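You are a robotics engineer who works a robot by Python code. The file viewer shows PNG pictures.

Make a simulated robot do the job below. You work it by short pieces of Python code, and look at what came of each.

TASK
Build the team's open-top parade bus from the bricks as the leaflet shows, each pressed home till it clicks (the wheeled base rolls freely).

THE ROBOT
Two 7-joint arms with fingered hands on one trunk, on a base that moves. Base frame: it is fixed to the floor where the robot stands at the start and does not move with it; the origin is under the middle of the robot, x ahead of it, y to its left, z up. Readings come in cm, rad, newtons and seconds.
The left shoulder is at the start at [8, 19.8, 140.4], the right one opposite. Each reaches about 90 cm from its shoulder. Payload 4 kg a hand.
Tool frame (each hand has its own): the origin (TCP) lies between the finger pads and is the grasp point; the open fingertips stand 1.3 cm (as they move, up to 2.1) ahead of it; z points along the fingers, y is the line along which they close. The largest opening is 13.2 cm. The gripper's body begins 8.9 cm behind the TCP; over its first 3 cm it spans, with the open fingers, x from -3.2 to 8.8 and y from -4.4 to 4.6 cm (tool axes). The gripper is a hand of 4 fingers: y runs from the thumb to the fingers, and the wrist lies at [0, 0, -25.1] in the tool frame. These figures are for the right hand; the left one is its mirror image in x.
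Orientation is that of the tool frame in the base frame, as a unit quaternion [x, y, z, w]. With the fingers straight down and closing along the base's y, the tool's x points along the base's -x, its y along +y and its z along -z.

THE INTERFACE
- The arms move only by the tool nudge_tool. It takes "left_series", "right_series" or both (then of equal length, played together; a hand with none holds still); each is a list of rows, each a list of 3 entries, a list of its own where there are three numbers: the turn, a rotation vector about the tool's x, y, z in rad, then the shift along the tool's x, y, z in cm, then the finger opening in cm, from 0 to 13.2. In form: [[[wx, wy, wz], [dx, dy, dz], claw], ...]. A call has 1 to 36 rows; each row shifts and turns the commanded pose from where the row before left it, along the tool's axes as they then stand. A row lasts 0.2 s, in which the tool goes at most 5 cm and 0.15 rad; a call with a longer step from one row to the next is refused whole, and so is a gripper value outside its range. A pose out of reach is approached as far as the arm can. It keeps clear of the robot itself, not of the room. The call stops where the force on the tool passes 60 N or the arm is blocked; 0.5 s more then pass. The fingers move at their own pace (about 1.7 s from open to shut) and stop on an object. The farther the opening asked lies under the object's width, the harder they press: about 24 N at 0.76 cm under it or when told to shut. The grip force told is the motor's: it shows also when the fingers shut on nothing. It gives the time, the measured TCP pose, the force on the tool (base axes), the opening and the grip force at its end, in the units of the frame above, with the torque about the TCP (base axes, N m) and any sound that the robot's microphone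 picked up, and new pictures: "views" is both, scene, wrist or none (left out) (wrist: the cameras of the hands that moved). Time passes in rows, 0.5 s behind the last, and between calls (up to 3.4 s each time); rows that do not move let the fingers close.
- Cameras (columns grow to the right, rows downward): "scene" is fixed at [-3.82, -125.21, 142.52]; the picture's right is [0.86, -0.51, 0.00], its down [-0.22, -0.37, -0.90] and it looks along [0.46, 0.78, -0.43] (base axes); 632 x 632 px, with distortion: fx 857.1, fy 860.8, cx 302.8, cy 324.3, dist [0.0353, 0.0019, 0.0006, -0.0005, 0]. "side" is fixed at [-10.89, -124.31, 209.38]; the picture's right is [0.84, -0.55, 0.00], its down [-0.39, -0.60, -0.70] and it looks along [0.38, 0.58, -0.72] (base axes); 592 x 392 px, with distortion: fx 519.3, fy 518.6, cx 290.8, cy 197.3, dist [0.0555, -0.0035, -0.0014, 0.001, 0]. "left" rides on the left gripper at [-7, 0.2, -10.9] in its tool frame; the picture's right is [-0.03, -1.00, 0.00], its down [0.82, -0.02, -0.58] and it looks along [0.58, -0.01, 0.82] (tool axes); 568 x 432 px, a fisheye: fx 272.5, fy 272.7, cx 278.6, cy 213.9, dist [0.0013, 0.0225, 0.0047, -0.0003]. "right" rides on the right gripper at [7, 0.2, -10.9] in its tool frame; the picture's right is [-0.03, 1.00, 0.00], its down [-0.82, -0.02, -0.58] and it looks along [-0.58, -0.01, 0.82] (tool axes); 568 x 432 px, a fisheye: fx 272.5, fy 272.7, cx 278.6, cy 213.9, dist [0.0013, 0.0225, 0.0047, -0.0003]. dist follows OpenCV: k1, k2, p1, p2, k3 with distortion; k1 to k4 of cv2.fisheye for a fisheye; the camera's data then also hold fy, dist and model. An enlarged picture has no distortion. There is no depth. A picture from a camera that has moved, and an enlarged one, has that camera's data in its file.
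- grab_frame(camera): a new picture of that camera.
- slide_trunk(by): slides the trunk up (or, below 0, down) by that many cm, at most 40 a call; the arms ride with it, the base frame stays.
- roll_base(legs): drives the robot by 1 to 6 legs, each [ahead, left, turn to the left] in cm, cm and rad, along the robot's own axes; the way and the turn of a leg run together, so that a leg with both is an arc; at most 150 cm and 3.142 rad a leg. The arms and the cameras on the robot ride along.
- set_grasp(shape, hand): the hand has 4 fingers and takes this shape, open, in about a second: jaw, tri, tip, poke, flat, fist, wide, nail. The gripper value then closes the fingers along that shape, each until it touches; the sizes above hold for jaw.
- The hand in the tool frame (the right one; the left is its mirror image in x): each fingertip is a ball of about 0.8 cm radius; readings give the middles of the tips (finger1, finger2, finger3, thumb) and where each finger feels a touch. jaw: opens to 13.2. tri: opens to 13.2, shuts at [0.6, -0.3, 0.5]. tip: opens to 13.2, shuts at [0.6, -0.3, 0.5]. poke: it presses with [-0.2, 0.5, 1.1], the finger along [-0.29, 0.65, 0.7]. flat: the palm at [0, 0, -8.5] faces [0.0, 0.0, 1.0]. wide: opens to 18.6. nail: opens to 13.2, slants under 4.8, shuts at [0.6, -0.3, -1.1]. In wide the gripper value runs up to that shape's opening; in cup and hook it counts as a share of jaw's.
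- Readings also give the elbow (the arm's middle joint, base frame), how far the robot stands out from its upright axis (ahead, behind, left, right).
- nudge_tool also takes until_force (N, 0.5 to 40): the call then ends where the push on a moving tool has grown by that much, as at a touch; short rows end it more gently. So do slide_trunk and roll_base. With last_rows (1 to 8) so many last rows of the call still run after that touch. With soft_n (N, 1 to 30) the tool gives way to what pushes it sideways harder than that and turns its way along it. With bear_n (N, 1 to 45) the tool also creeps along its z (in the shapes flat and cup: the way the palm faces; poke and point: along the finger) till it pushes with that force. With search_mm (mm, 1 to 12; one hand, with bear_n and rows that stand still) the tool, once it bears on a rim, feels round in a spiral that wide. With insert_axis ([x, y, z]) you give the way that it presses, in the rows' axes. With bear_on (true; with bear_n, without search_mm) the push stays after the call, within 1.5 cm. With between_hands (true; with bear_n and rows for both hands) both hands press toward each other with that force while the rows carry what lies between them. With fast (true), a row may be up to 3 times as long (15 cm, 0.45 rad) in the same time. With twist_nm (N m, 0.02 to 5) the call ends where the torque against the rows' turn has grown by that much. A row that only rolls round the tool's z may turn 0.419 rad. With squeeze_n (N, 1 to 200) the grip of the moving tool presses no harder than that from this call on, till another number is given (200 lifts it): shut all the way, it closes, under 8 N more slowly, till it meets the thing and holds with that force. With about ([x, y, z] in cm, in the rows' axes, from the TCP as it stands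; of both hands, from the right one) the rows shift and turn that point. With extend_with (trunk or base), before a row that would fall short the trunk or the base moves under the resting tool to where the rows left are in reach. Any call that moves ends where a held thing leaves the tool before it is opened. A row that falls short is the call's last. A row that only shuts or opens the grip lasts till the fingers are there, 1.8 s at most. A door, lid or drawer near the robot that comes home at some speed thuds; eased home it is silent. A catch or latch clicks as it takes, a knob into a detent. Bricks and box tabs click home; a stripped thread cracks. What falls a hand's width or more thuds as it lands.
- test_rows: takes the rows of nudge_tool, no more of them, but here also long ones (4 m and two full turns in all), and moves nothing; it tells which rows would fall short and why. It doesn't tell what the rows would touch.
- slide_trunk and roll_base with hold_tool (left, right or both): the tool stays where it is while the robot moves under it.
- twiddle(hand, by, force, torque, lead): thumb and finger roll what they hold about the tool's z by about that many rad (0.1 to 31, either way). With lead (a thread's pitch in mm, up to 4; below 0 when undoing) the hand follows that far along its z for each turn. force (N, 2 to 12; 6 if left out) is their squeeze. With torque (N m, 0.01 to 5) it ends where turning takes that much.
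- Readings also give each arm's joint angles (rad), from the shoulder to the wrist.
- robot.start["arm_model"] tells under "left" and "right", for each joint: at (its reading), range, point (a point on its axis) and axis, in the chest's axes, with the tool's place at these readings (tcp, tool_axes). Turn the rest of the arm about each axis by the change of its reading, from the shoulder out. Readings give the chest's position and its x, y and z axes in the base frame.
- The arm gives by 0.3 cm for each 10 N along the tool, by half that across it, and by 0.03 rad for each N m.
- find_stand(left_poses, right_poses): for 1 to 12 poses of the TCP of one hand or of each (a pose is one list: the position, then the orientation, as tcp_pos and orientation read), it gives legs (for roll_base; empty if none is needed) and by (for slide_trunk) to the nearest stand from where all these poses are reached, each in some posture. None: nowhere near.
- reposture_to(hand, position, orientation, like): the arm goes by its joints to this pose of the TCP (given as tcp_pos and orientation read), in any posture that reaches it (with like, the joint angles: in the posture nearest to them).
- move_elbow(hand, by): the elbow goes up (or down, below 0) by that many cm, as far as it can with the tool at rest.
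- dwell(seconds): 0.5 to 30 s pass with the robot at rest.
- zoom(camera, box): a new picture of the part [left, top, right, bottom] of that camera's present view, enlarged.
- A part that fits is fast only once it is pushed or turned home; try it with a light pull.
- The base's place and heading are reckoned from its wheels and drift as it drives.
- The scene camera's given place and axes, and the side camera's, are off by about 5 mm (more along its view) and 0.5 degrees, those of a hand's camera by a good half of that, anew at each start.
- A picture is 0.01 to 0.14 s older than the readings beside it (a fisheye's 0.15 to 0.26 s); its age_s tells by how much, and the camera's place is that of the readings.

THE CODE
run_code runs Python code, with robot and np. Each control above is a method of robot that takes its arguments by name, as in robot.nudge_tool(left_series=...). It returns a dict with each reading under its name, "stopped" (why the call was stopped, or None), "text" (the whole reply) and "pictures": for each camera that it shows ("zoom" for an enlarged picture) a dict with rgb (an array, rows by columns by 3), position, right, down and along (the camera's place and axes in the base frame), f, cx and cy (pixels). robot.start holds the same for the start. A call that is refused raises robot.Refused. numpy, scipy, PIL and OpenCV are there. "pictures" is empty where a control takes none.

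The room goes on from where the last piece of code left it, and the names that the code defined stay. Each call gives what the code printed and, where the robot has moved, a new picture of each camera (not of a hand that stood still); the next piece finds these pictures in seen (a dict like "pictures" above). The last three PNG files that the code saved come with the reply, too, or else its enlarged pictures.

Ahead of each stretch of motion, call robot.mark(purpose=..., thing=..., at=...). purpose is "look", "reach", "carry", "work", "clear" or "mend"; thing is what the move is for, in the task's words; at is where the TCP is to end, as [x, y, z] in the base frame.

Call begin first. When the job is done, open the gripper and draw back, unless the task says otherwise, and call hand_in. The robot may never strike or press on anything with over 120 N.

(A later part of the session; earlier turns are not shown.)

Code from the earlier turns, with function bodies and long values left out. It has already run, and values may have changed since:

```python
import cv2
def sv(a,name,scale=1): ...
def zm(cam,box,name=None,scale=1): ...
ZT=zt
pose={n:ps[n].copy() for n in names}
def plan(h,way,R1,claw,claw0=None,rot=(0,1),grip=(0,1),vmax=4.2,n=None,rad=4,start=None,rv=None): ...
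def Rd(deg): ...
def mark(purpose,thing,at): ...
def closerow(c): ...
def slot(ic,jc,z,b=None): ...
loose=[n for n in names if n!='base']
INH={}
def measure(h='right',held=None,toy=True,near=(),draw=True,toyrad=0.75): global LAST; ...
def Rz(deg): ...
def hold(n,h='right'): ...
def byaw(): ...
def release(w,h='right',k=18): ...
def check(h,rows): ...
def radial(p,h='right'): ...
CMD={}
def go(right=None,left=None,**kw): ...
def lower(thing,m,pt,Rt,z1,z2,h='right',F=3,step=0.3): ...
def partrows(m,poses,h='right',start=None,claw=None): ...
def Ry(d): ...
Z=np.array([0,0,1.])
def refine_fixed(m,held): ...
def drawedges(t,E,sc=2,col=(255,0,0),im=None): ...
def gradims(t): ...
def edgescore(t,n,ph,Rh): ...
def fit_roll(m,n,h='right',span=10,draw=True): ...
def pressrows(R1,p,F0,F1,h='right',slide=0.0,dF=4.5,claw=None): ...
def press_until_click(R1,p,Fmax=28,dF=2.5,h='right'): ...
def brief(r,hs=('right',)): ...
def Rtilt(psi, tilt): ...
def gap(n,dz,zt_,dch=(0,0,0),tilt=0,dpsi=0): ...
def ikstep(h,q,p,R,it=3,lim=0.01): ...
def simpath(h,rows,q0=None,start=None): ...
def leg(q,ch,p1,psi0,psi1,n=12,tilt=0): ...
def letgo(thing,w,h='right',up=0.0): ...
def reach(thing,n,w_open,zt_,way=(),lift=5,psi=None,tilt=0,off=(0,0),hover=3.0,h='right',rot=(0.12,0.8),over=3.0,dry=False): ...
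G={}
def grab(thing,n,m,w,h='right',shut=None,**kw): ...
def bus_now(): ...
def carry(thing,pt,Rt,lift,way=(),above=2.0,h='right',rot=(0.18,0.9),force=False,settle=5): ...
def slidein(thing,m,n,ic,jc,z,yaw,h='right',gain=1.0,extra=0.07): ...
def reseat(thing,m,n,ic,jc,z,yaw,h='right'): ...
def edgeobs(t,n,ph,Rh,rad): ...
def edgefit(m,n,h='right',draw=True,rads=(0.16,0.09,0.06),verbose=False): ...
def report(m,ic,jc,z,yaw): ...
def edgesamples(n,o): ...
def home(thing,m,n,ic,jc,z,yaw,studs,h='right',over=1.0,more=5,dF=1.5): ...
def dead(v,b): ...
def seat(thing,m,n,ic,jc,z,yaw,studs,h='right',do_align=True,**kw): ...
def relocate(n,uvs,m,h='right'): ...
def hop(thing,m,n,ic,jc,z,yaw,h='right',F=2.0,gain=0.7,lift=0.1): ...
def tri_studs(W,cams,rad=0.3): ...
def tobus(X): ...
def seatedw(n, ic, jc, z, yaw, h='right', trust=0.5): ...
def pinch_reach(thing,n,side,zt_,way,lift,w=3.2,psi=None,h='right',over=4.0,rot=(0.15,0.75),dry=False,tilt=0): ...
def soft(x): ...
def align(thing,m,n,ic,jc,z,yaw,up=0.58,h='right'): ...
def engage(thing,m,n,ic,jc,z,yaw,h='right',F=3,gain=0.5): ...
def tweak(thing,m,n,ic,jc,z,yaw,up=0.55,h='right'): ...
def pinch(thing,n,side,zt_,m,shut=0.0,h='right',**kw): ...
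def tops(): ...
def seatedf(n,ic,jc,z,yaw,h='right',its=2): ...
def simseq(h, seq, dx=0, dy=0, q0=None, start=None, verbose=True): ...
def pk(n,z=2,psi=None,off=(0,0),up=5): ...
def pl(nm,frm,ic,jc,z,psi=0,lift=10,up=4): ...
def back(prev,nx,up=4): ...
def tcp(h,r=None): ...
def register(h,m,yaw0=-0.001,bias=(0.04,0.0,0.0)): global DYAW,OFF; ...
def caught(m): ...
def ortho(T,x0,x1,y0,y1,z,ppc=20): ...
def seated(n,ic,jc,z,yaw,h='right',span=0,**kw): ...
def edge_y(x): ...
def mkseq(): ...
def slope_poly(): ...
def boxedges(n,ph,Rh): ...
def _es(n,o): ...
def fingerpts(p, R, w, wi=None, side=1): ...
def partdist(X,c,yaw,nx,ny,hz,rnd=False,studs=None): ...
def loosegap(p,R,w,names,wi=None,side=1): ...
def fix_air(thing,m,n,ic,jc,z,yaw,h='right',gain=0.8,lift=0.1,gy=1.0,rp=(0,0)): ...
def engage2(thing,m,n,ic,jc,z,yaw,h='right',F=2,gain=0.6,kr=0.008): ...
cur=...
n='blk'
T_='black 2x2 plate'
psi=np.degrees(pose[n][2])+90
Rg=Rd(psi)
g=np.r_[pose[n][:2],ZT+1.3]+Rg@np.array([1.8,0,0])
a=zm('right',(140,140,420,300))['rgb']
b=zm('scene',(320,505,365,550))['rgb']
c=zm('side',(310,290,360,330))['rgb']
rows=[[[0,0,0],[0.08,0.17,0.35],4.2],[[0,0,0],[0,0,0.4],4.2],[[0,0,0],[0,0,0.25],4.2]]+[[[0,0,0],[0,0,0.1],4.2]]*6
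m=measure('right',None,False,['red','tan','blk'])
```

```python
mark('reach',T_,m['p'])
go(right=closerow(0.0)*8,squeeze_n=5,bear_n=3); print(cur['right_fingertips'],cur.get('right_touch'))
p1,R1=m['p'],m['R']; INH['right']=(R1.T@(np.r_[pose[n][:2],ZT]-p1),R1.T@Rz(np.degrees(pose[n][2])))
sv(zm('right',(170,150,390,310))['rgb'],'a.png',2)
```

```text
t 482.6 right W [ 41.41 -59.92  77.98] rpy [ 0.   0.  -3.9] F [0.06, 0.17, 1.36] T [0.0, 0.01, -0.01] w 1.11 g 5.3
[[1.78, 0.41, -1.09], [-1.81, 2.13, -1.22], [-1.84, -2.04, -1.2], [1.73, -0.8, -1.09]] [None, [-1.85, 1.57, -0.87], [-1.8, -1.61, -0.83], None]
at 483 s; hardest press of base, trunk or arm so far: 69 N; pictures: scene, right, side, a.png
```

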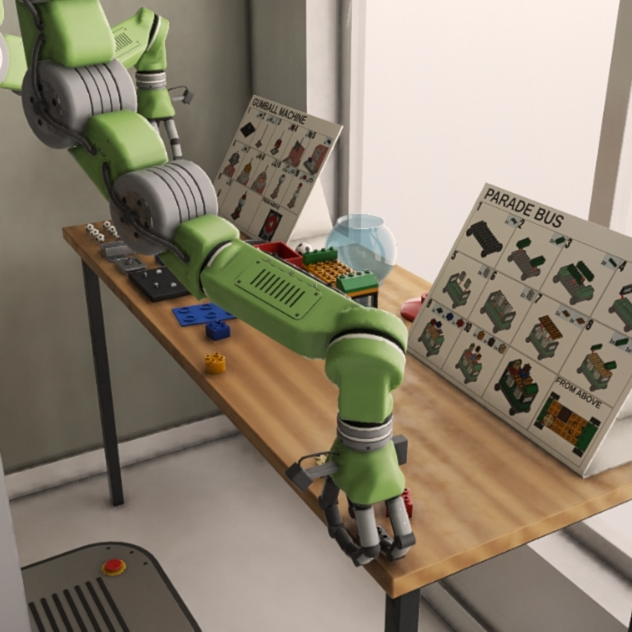

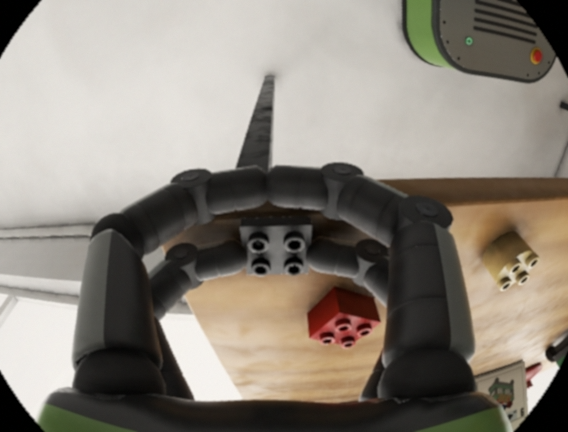

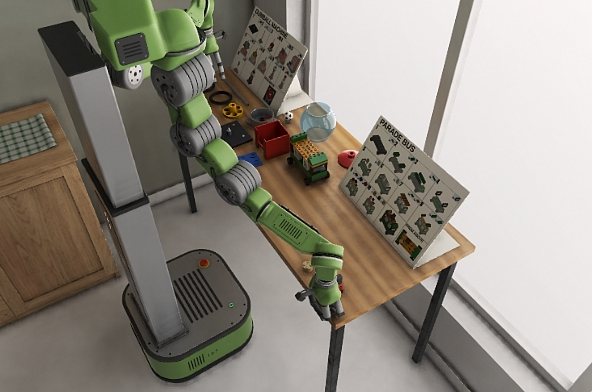

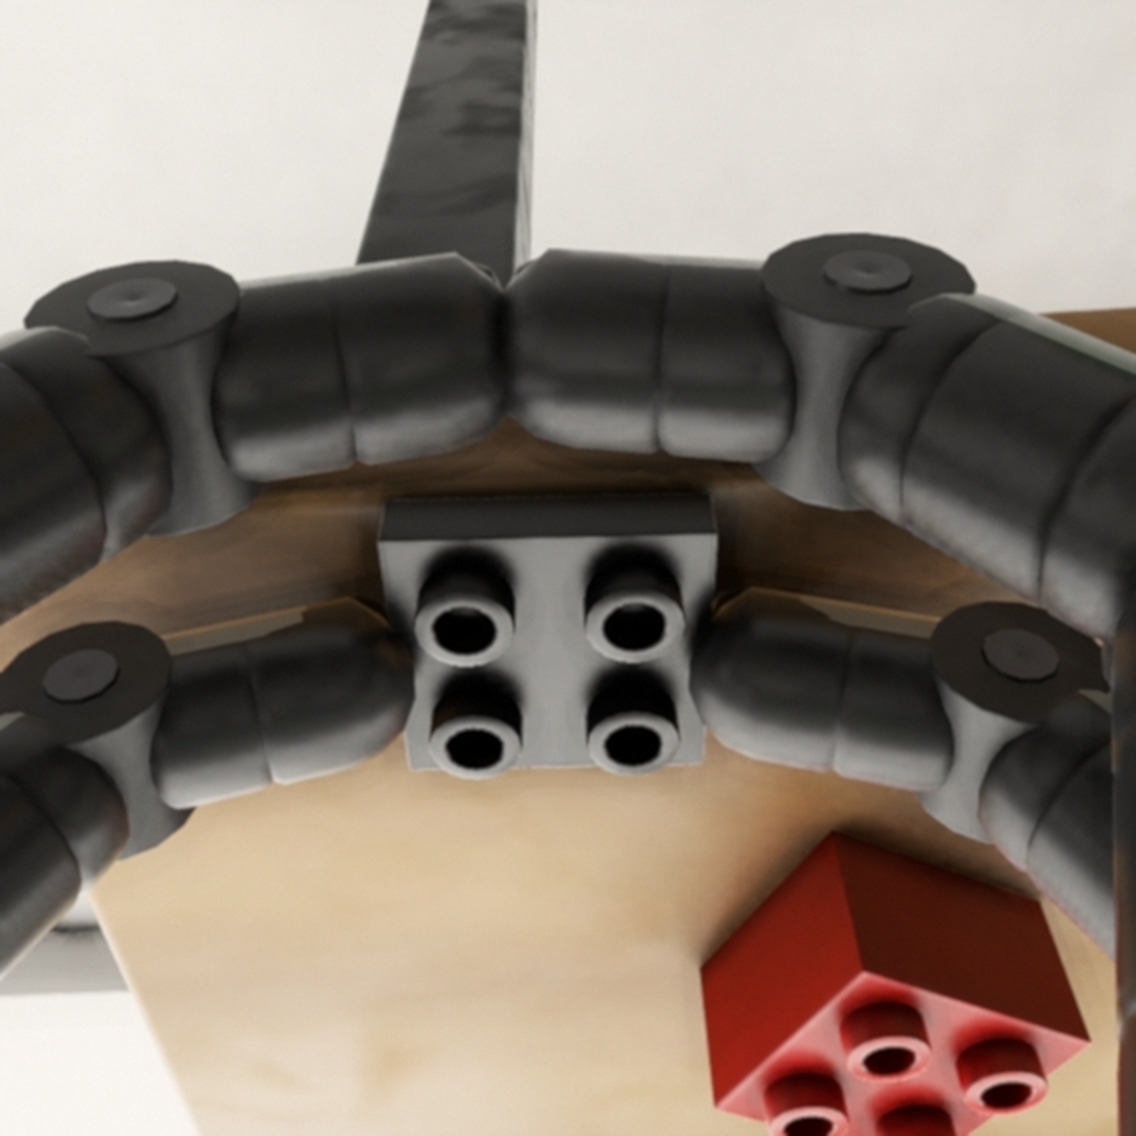

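```python
mark('carry',T_,m['p']+2.0*Z)
go(right=[[[0,0,0],[0,0,-x],0.0] for x in (0.4,0.8,0.8)]+hold(1)); print(cur['right_fingertips'],cur.get('right_touch'))
if 'blk' in loose: loose.remove('blk')
m=measure('right','blk',False,['red','tan'])
```

```text
t 484.5 right W [ 41.32 -60.03  79.84] rpy [ 0.1  0.  -3.9] F [0.0, -0.7, 0.5] T [-0.03, -0.03, 0.05] w 1.08 g 5.3
[[1.78, 0.41, -1.09], [-1.81, 2.13, -1.22], [-1.84, -2.04, -1.2], [1.73, -0.8, -1.09]] [None, [-1.94, 1.54, -0.41], [-1.88, -1.58, -0.54], None]
tool seen [ 41.48  -60.099  79.929] minus reading [ 0.157 -0.074  0.086] rot [ 0.003 -0.001 -0.001] n 8 / 8 0.0017
held n [4] res [[0.002, 0.002, 0.002, 0.002]]
held at [ 43.334 -60.242  80.083] rpy [  0.24  -0.74 -93.85] in hand [-1.86  -0.012 -0.152]
at 485 s; hardest press of base, trunk or arm so far: 69 N; pictures: scene, right, side, m.png
```

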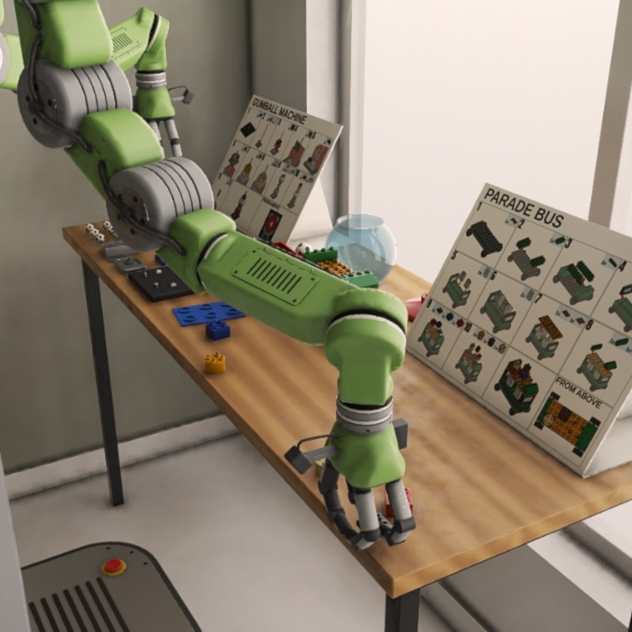

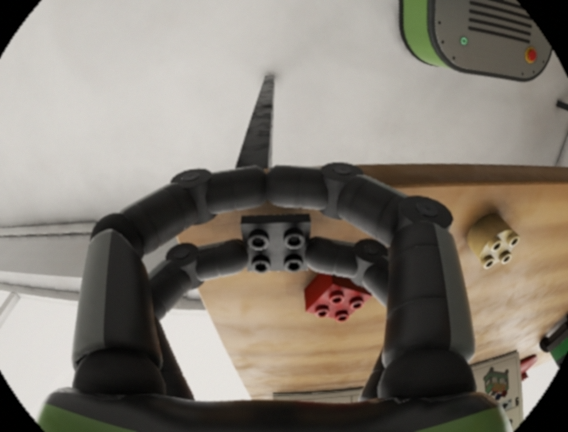

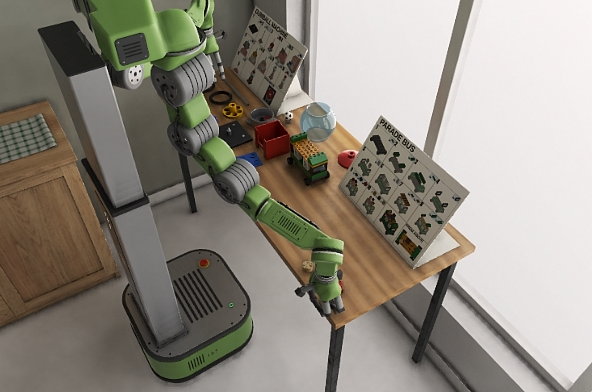

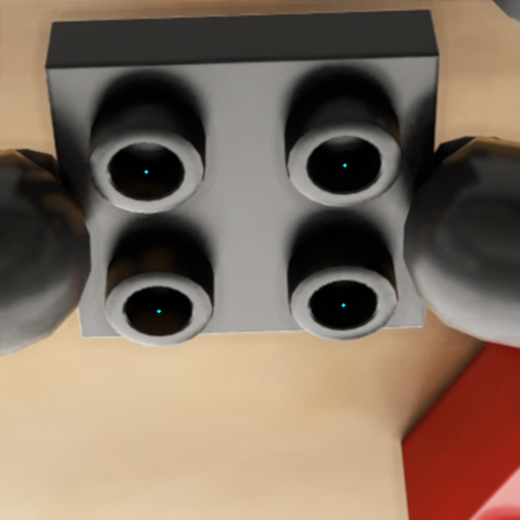

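```python
A=('blk',6.5,1.5,9.6,-90)
p,R=tcp('right'); w1=np.array([61.0,-36.0,ZT+5.0])
rows=plan('right',[p+[1.0,0.3,2.6],np.array([54,-52,ZT+5.0]),w1],Rd(-60),0.0,rot=(0.15,1.0),vmax=3.2,rad=3)+hold(1)
if check('right',rows):
    mark('carry',T_,w1); go(right=rows); print(cur['right_fingertips'],cur.get('right_touch'))
    m=measure('right','blk',False,['org','blue','tan'])
```

```text
15 rows; column gap 6.3 joint margin 0.58 3 every row is in reach
t 490.3 right W [ 61.28 -35.89  83.53] rpy [  0.2  -0.  -59.9] F [-0.3, -0.6, 0.6] T [0.03, 0.0, 0.03] w 1.08 g 4.8
[[1.78, 0.41, -1.09], [-1.81, 2.13, -1.22], [-1.84, -2.04, -1.2], [1.73, -0.8, -1.09]] [None, [-1.77, 1.59, -0.51], [-1.77, -1.66, -0.54], None]
tool seen [ 61.256 -35.911  83.456] minus reading [-0.026 -0.018 -0.076] rot [ 0.    -0.001 -0.002] n 4 / 4 0.0024
held n [4] res [[0.001, 0.001, 0.001, 0.001]]
held at [ 62.177 -37.528  83.594] rpy [  -0.07   -0.8  -149.94] in hand [-1.862 -0.009 -0.136]
at 491 s; hardest press of base, trunk or arm so far: 69 N; pictures: scene, right, side, m.png
```

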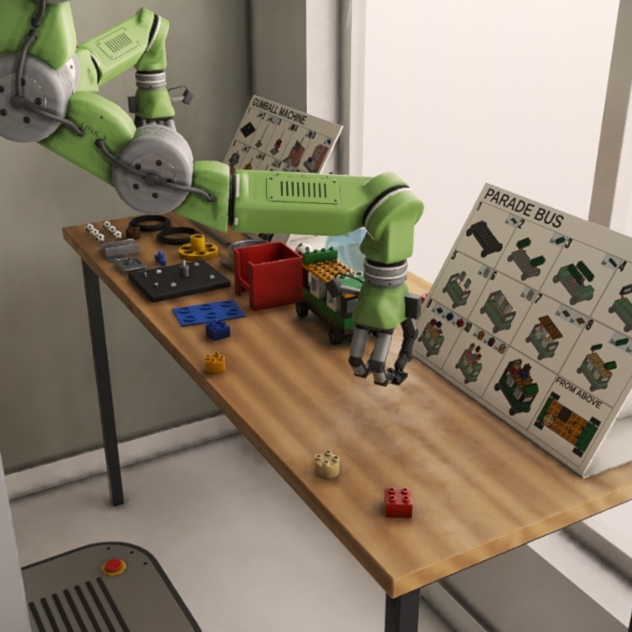

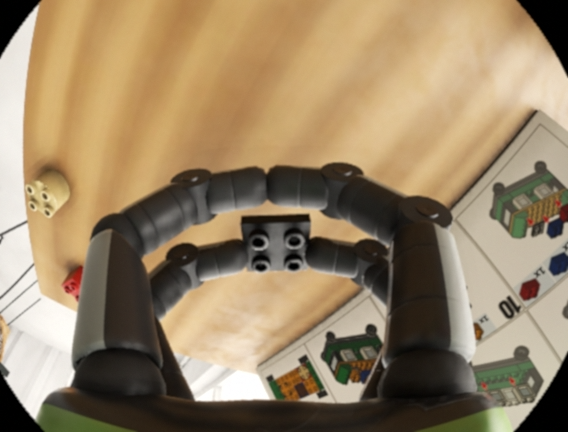

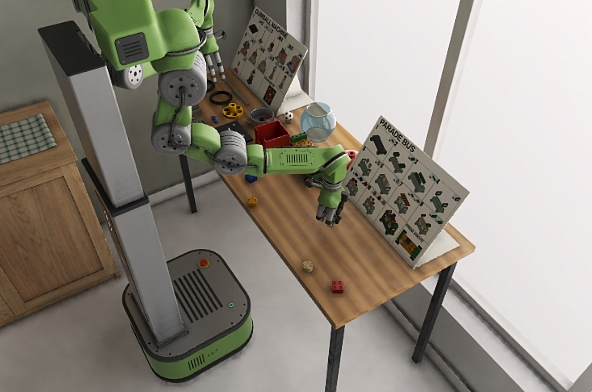

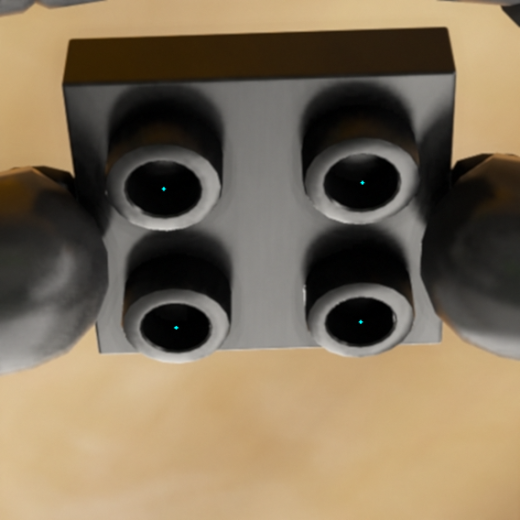

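```python
pt=slot(6.5-0.25,1.5,9.6+1.0); Rt=Rz(byaw()-90); R1=Rt@INH['right'][1].T; p1=pt-R1@INH['right'][0]; p,R=tcp('right')
rows=plan('right',[np.array([65.0,-25.0,ZT+14.5]),p1+[0,0,3.8],p1],R1,0.0,rot=(0.0,0.55),vmax=3.2,rad=2.5)+hold(8)
if check('right',rows):
    mark('carry',T_,p1); go(right=rows); print(cur.get('right_touch')); m=seated(*A)
```

```text
22 rows; column gap 3.5 joint margin 0.22 3 every row is in reach
t 497.8 right W [71.08 -9.47 88.39] rpy [  0.8  -0.1 -94.5] F [0.24, 0.03, -0.05] T [0.02, 0.01, 0.01] w 1.07 g 5.4
[None, [-1.85, 1.61, -0.49], [-1.76, -1.69, -0.52], None]
bus [71.509 -8.536] -94.31 moved [0.004 0.055] [8, 10] 0.0128
tool seen [71.166 -9.581 88.469] minus reading [ 0.083 -0.11   0.076] rot [-0.001 -0.004  0.   ] n 26 / 26 0.0063
held n [4, 2, 4] res [[0.001, 0.001, 0.003, 0.001], [0.004, 0.009], [0.014, 0.002, 0.01, 0.005]]
held at [ 71.007 -11.412  88.62 ] rpy [ -0.24   0.06 175.6 ] in hand [-1.838 -0.011 -0.146]
latest shift [-0.     0.007 -0.005] [2, 4]
ERROR from seat (along, across, up) [-0.3   -0.285  0.755] roll pitch yaw [-0.24  0.06 -0.09]
at 500 s; hardest press of base, trunk or arm so far: 69 N; pictures: scene, right, side, m.png
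```

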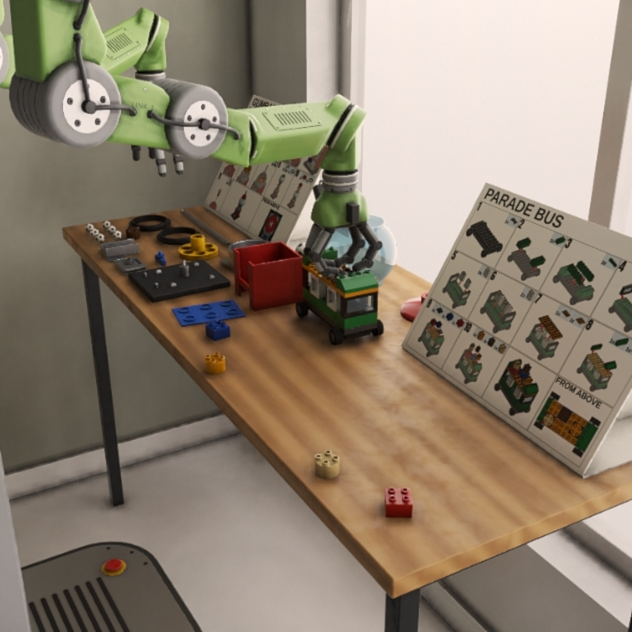

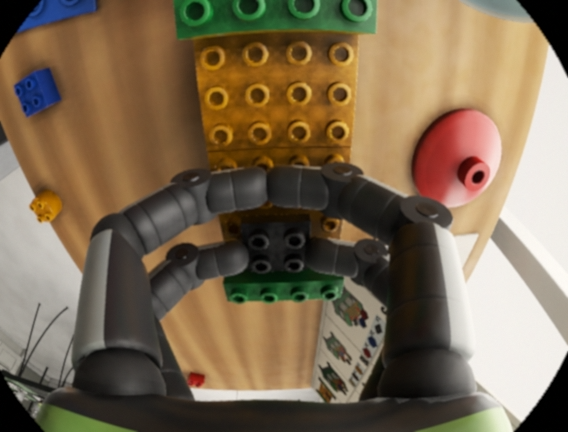

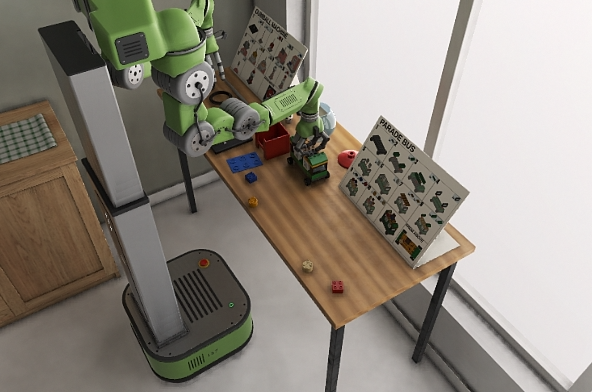

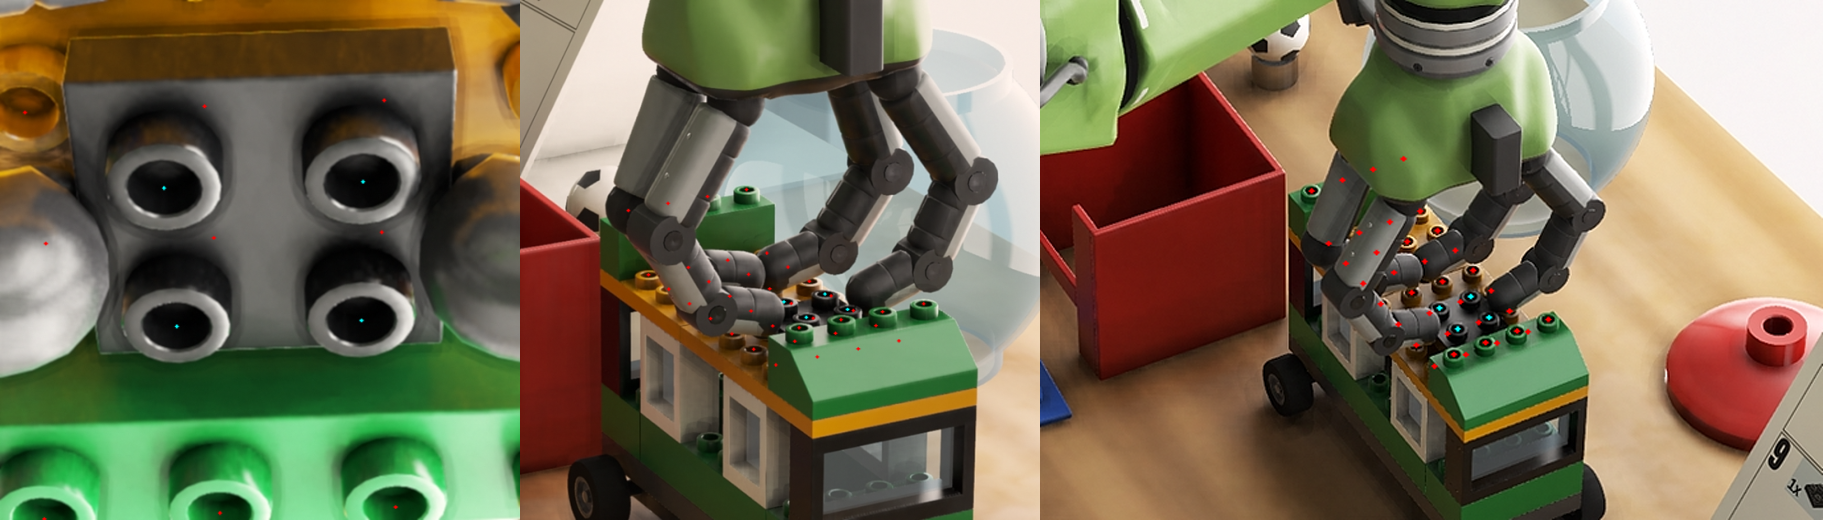

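```python
m=align(T_,m,*A,up=0.62)
for k in range(2):
    if np.abs(m['err'][:2]).max()<=0.045: break
    m=fix_air(T_,m,*A,gain=0.8,gy=0)
```

```text
t 501.9 right W [71.39 -9.76 88.46] rpy [  0.8  -0.1 -94.5] F [0.05, -0.21, 0.1] T [0.0, 0.01, 0.02] w 1.07 g 5.3
bus [71.509 -8.541] -94.29 moved [ 0.001 -0.006] [7, 6] 0.0127
tool seen [71.389 -9.904 88.37 ] minus reading [-0.006 -0.144 -0.093] rot [-0.001 -0.004  0.   ] n 28 / 28 0.0059
held n [4, 1, 4] res [[0.002, 0.001, 0.004, 0.002], [0.012], [0.006, 0.005, 0.009, 0.01]]
held at [ 71.232 -11.725  88.527] rpy [ -0.35   0.08 175.59] in hand [-1.828 -0.01  -0.153]
latest shift [ 0.     0.005 -0.003] [1, 4]
ERROR from seat (along, across, up) [-0.01  -0.039  0.664] roll pitch yaw [-0.35  0.08 -0.12]
asked [ 0.183 -0.225 -0.094] [0. 0. 0.] got [ 0.224 -0.314 -0.091]
at 505 s; hardest press of base, trunk or arm so far: 69 N; pictures: scene, right, side, m.png
```

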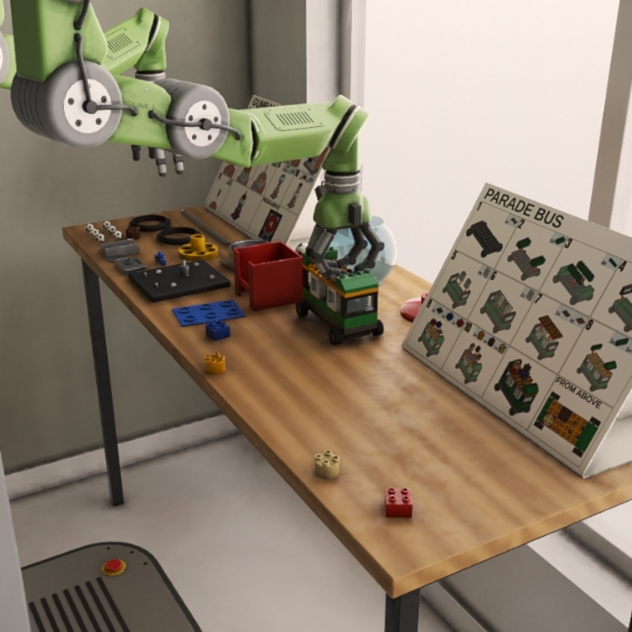

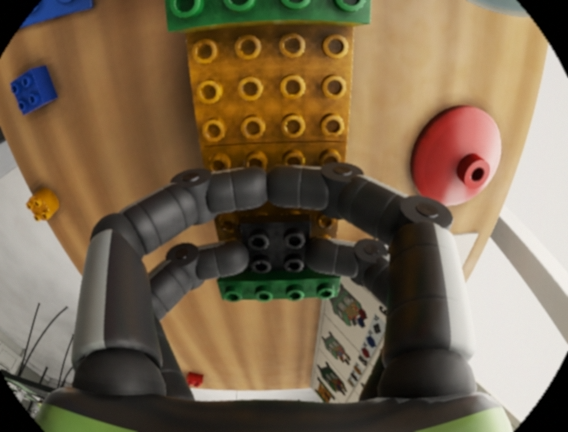

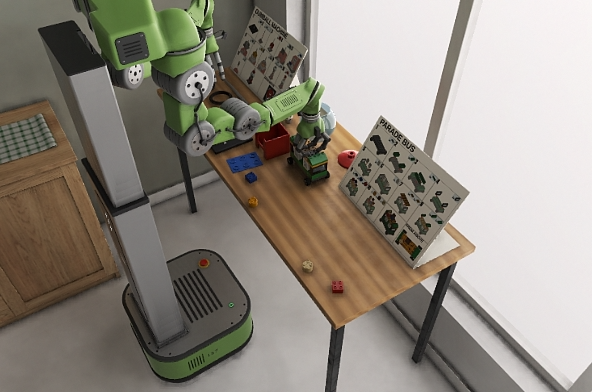

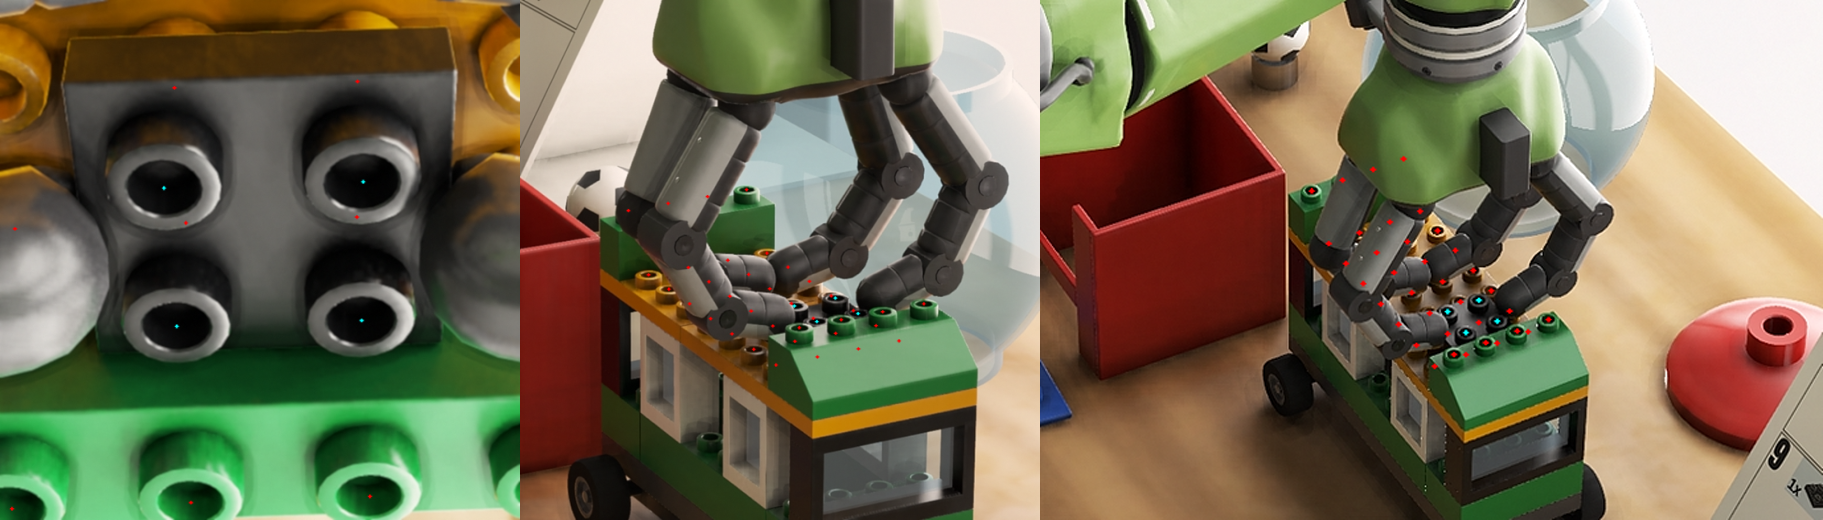

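```python
m=engage2(T_,m,*A,F=1.2,gain=0.6,kr=0.0); print(cur.get('right_touch'))
```

```text
t 506.0 right W [71.36 -9.71 88.19] rpy [  0.9  -0.  -94.2] F [0.76, 0.17, -0.14] T [-0.01, 0.01, 0.01] w 1.07 g 5.0
bus [71.511 -8.524] -94.32 moved [0.001 0.017] [9, 9] 0.0148
tool seen [71.411 -9.885 88.073] minus reading [ 0.047 -0.174 -0.12 ] rot [-0.002 -0.003 -0.004] n 27 / 27 0.005
held n [4, 4] res [[0.0, 0.001, 0.002, 0.002], [0.01, 0.003, 0.003, 0.008]]
held at [ 71.267 -11.711  88.224] rpy [ -0.15  -0.32 175.57] in hand [-1.832  0.002 -0.145]
latest shift [-0.002  0.     0.   ] [1, 4]
ERROR from seat (along, across, up) [-0.004 -0.005  0.364] roll pitch yaw [-0.15 -0.32 -0.11]
CAUGHT
[None, [-1.95, 1.54, -0.48], [-1.81, -1.51, -0.52], None]
at 509 s; hardest press of base, trunk or arm so far: 69 N; pictures: scene, right, side, m.png
```

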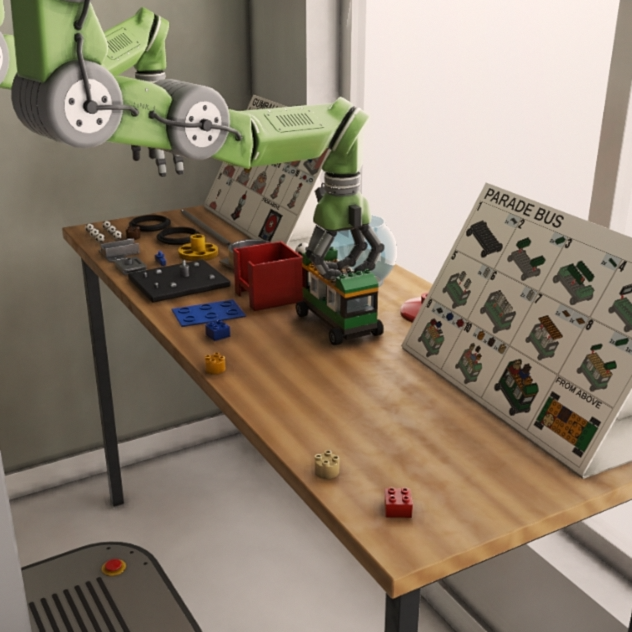

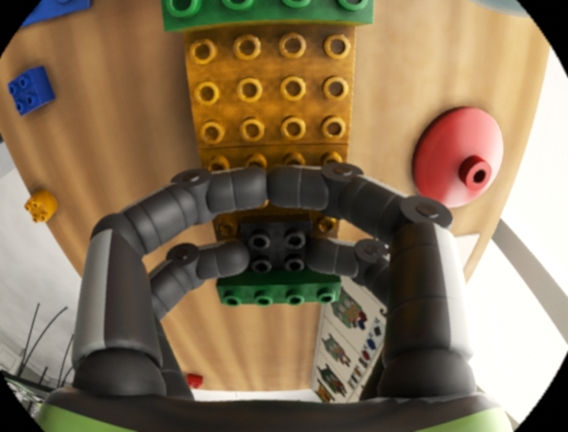

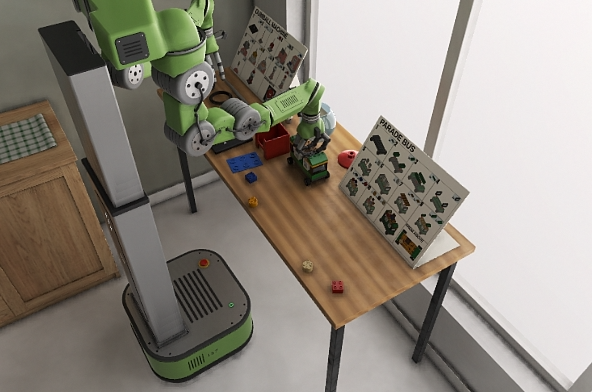

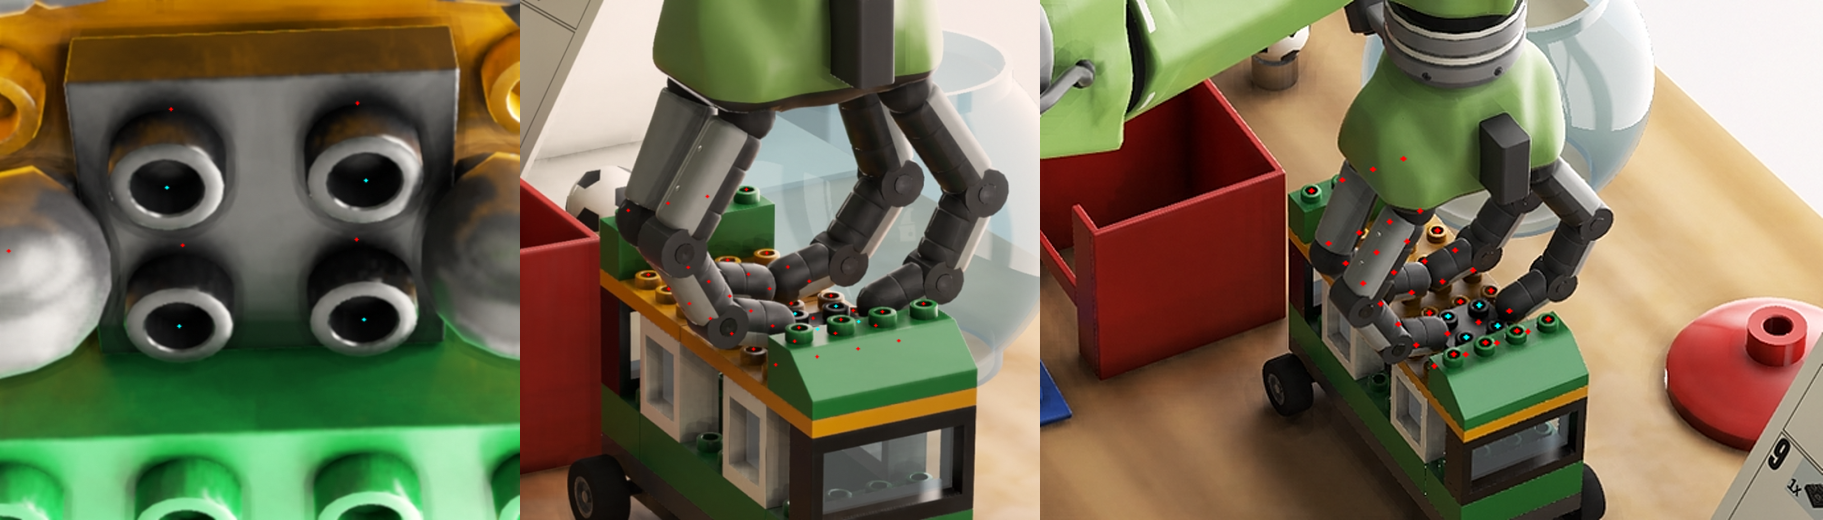

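```python
mark('clear',T_,m['p']); CMD.pop('right',None)
go(right=closerow(3.9),squeeze_n=24)
print(cur['right_fingertips'],cur.get('right_touch'))
mark('reach',T_,m['p']+1.45*Z)
go(right=[[[0,0,0],[0,0,-0.6],3.9],[[0,0,0],[0,0,-0.6],3.9],[[0,0,0],[0,0,-0.25],3.9],[[0,0,0],[0,0,0],3.9]]+closerow(0.15)+[[[0,0,0],[0,0,0],0.15]]*2)
print(cur['right_fingertips'],cur.get('right_touch'))
INH['right']=(np.array([-1.83,0,1.3]),INH['right'][1])
m=seated(*A)
```

```text
t 510.1 right W [71.33 -9.71 88.17] rpy [  1.   -0.1 -94.4] F [0.14, 0.0, -0.1] T [0.01, -0.03, -0.03] w 3.84 g 0.1
[[1.74, 2.66, -1.05], [-1.74, 2.71, -1.08], [-1.8, -2.8, -1.05], [1.68, -2.8, -1.08]] None
t 513.3 right W [71.35 -9.71 89.52] rpy [  1.   -0.1 -94.4] F [-0.03, -0.04, 0.13] T [-0.01, 0.0, -0.01] w 0.0 g 24.4
[[1.75, 0.3, -1.18], [-1.82, 0.65, -1.06], [-1.84, -0.64, -0.95], [1.87, -0.65, -1.13]] None
bus [71.503 -8.54 ] -94.31 moved [-0.007 -0.016] [15, 10] 0.0107
tool seen [71.38  -9.855 89.432] minus reading [ 0.026 -0.144 -0.09 ] rot [-0.001 -0.001 -0.003] n 30 / 30 0.0046
held n [2, 1, 1] res [[0.002, 0.003], [0.01], [0.003]]
held at [ 71.269 -11.722  88.215] rpy [ -0.19  -0.02 175.74] in hand [-1.867  0.014  1.223]
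latest shift [ 0.004  0.001 -0.001] [1, 1]
ERROR from seat (along, across, up) [-0.011  0.009  0.353] roll pitch yaw [-0.19 -0.02  0.05]
at 513 s; hardest press of base, trunk or arm so far: 69 N; pictures: scene, right, side, m.png
```

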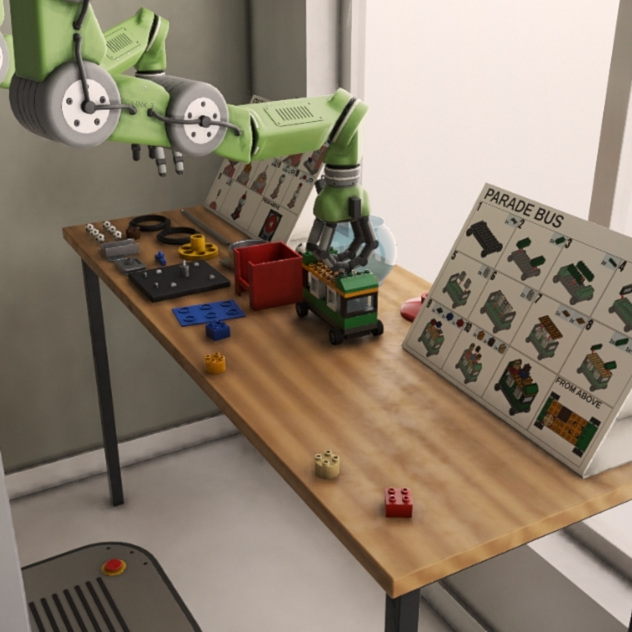

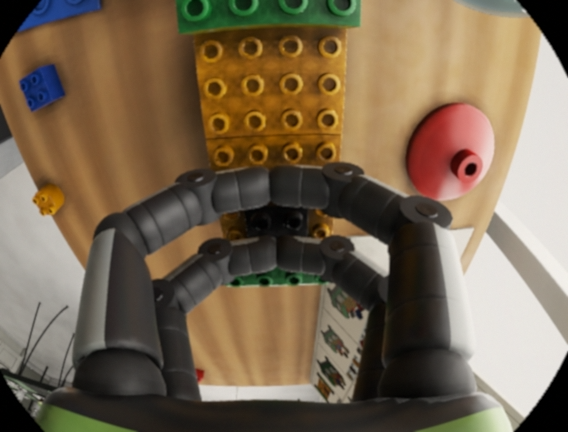

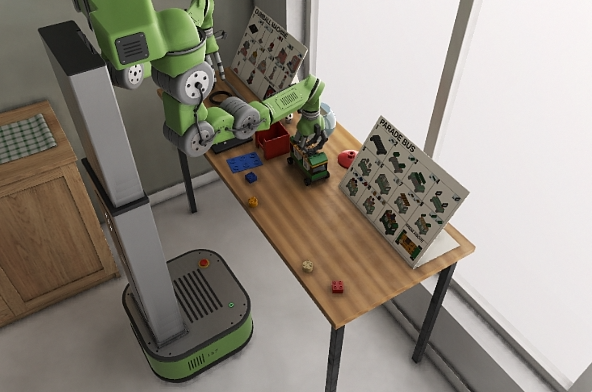

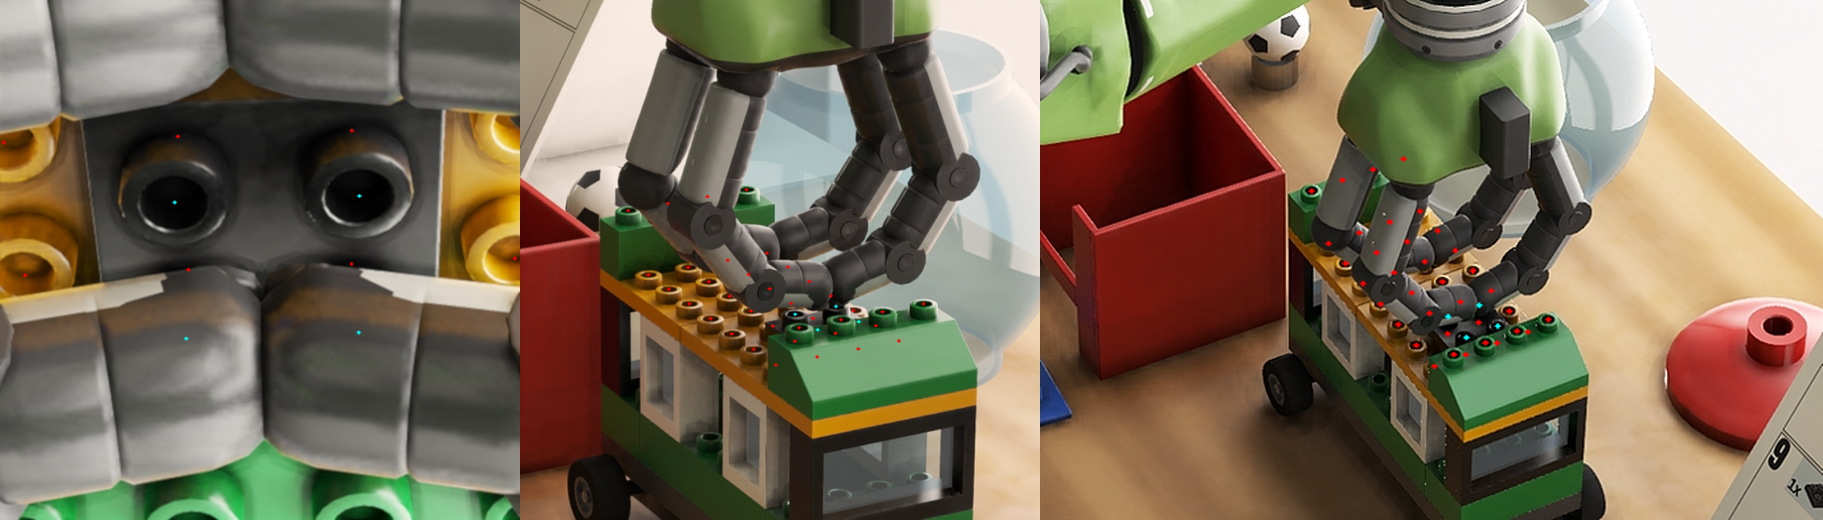

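```python
mark('work',T_,m['p']-0.7*Z)
go(right=[[[0,0,0],[-0.02,0,0.2],0.15],[[0,0,0],[0,0,0.17],0.15]]+pressrows(m['R'],m['p'],0,4,dF=2)+hold(3)); print(cur['right_fingertips'],cur.get('right_touch'))
INH['right']=(np.array([-1.85,0,0.8]),INH['right'][1])
m=seated(*A)
```

```text
t 514.8 right W [71.38 -9.77 88.9 ] rpy [  1.   -0.1 -94.4] F [-0.32, 0.21, 0.02] T [-0.01, -0.01, -0.01] w 0.0 g 23.7
[[1.75, 0.3, -1.18], [-1.82, 0.65, -1.06], [-1.84, -0.64, -0.95], [1.75, -0.55, -1.18]] None
bus [71.504 -8.537] -94.26 moved [0.001 0.004] [10, 8] 0.012
tool seen [71.347 -9.865 88.882] minus reading [-0.037 -0.095 -0.02 ] rot [-0.001 -0.001 -0.002] n 30 / 30 0.0052
held n [2] res [[0.0, 0.0]]
held at [ 71.268 -11.685  88.257] rpy [ -0.21  -0.02 175.53] in hand [-1.819  0.053  0.631]
ERROR from seat (along, across, up) [-0.043 -0.001  0.397] roll pitch yaw [-0.21 -0.02 -0.21]
at 515 s; hardest press of base, trunk or arm so far: 69 N; pictures: scene, right, side, m.png
```

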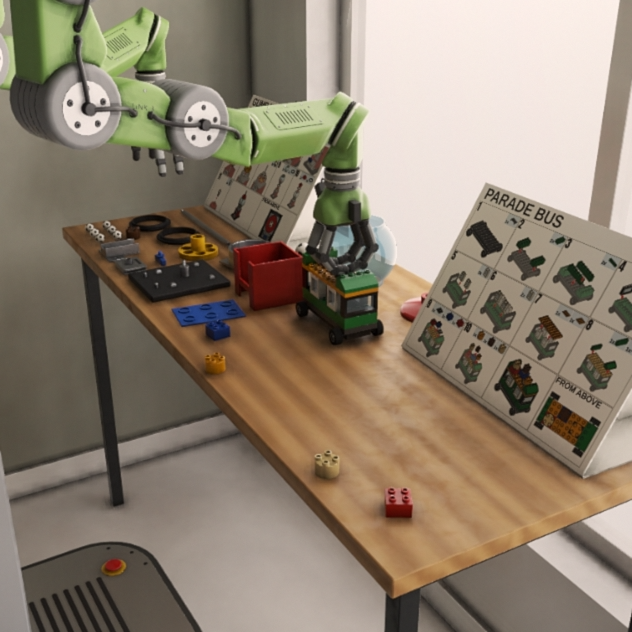

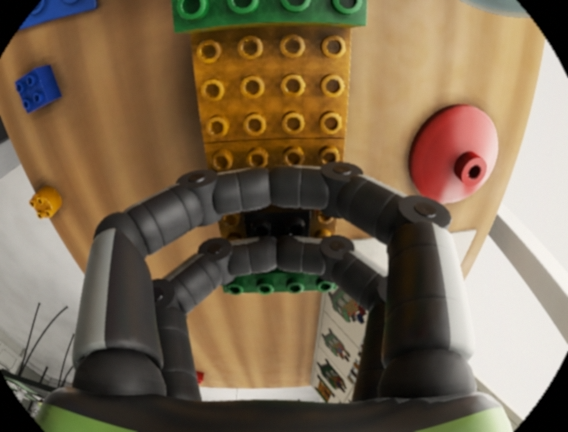

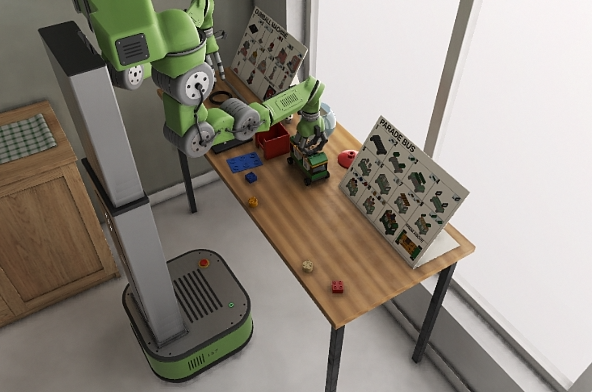

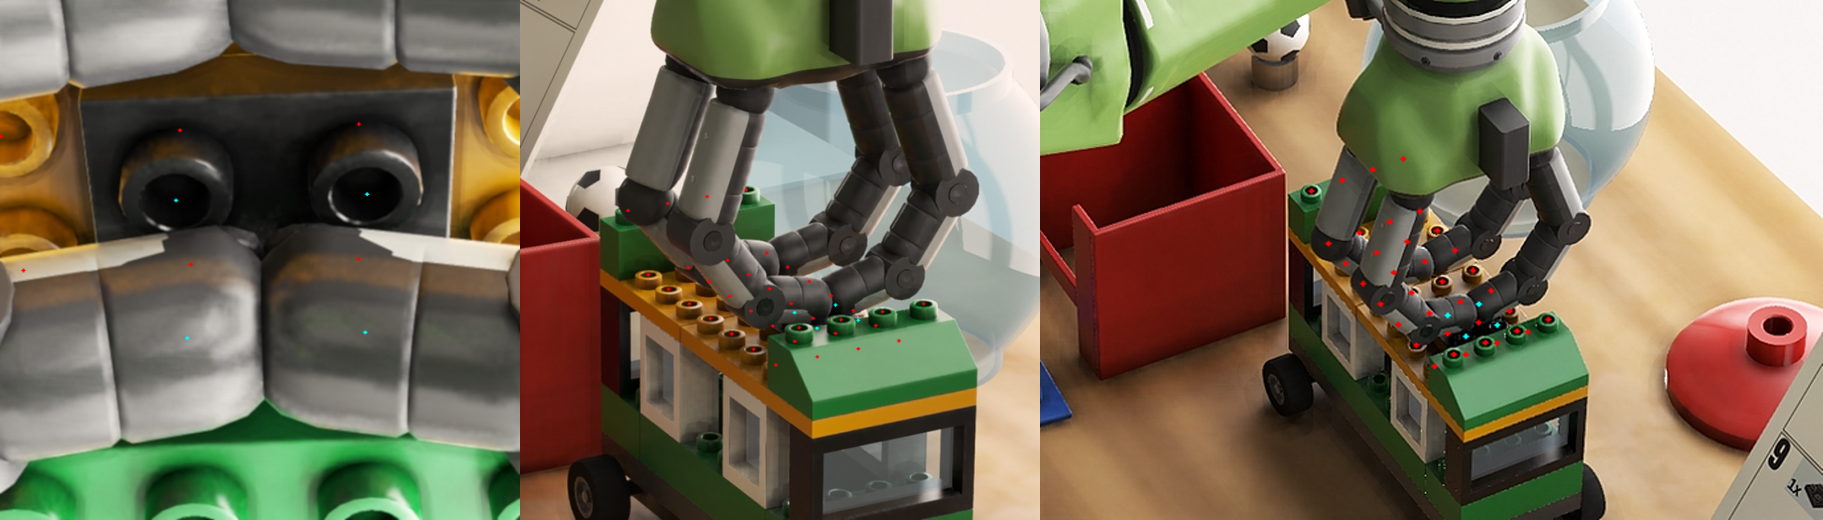

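```python
go(right=[[[0,0,0],[0,0,0.08],0.15]]+pressrows(m['R'],m['p'],0,5,dF=2.5)+hold(3)); print(cur['right_fingertips'],cur.get('right_touch'))
INH['right']=(np.array([-1.85,0,0.55]),INH['right'][1])
m=seated(*A)
```

```text
t 516.1 right W [71.27 -9.62 88.8 ] rpy [  1.1  -0.2 -94.4] F [-0.28, 0.07, 4.11] T [-0.08, 0.02, 0.02] w 0.0 g 23.8
[[1.75, 0.3, -1.18], [-1.84, 0.53, -1.1], [-1.75, -0.46, -1.1], [1.75, -0.55, -1.18]] None
bus [71.504 -8.547] -94.3 moved [-0.   -0.01] [10, 8] 0.0123
tool seen [71.385 -9.873 88.741] minus reading [ 0.111 -0.252 -0.062] rot [-0.001 -0.002 -0.003] n 30 / 30 0.0045
held n [2] res [[0.0, 0.0]]
held at [ 71.249 -11.685  88.225] rpy [ -0.11   0.16 175.09] in hand [-1.815 -0.003  0.524]
ERROR from seat (along, across, up) [-0.052 -0.019  0.365] roll pitch yaw [-0.11  0.16 -0.61]
at 516 s; hardest press of base, trunk or arm so far: 69 N; pictures: scene, side, m.png
```

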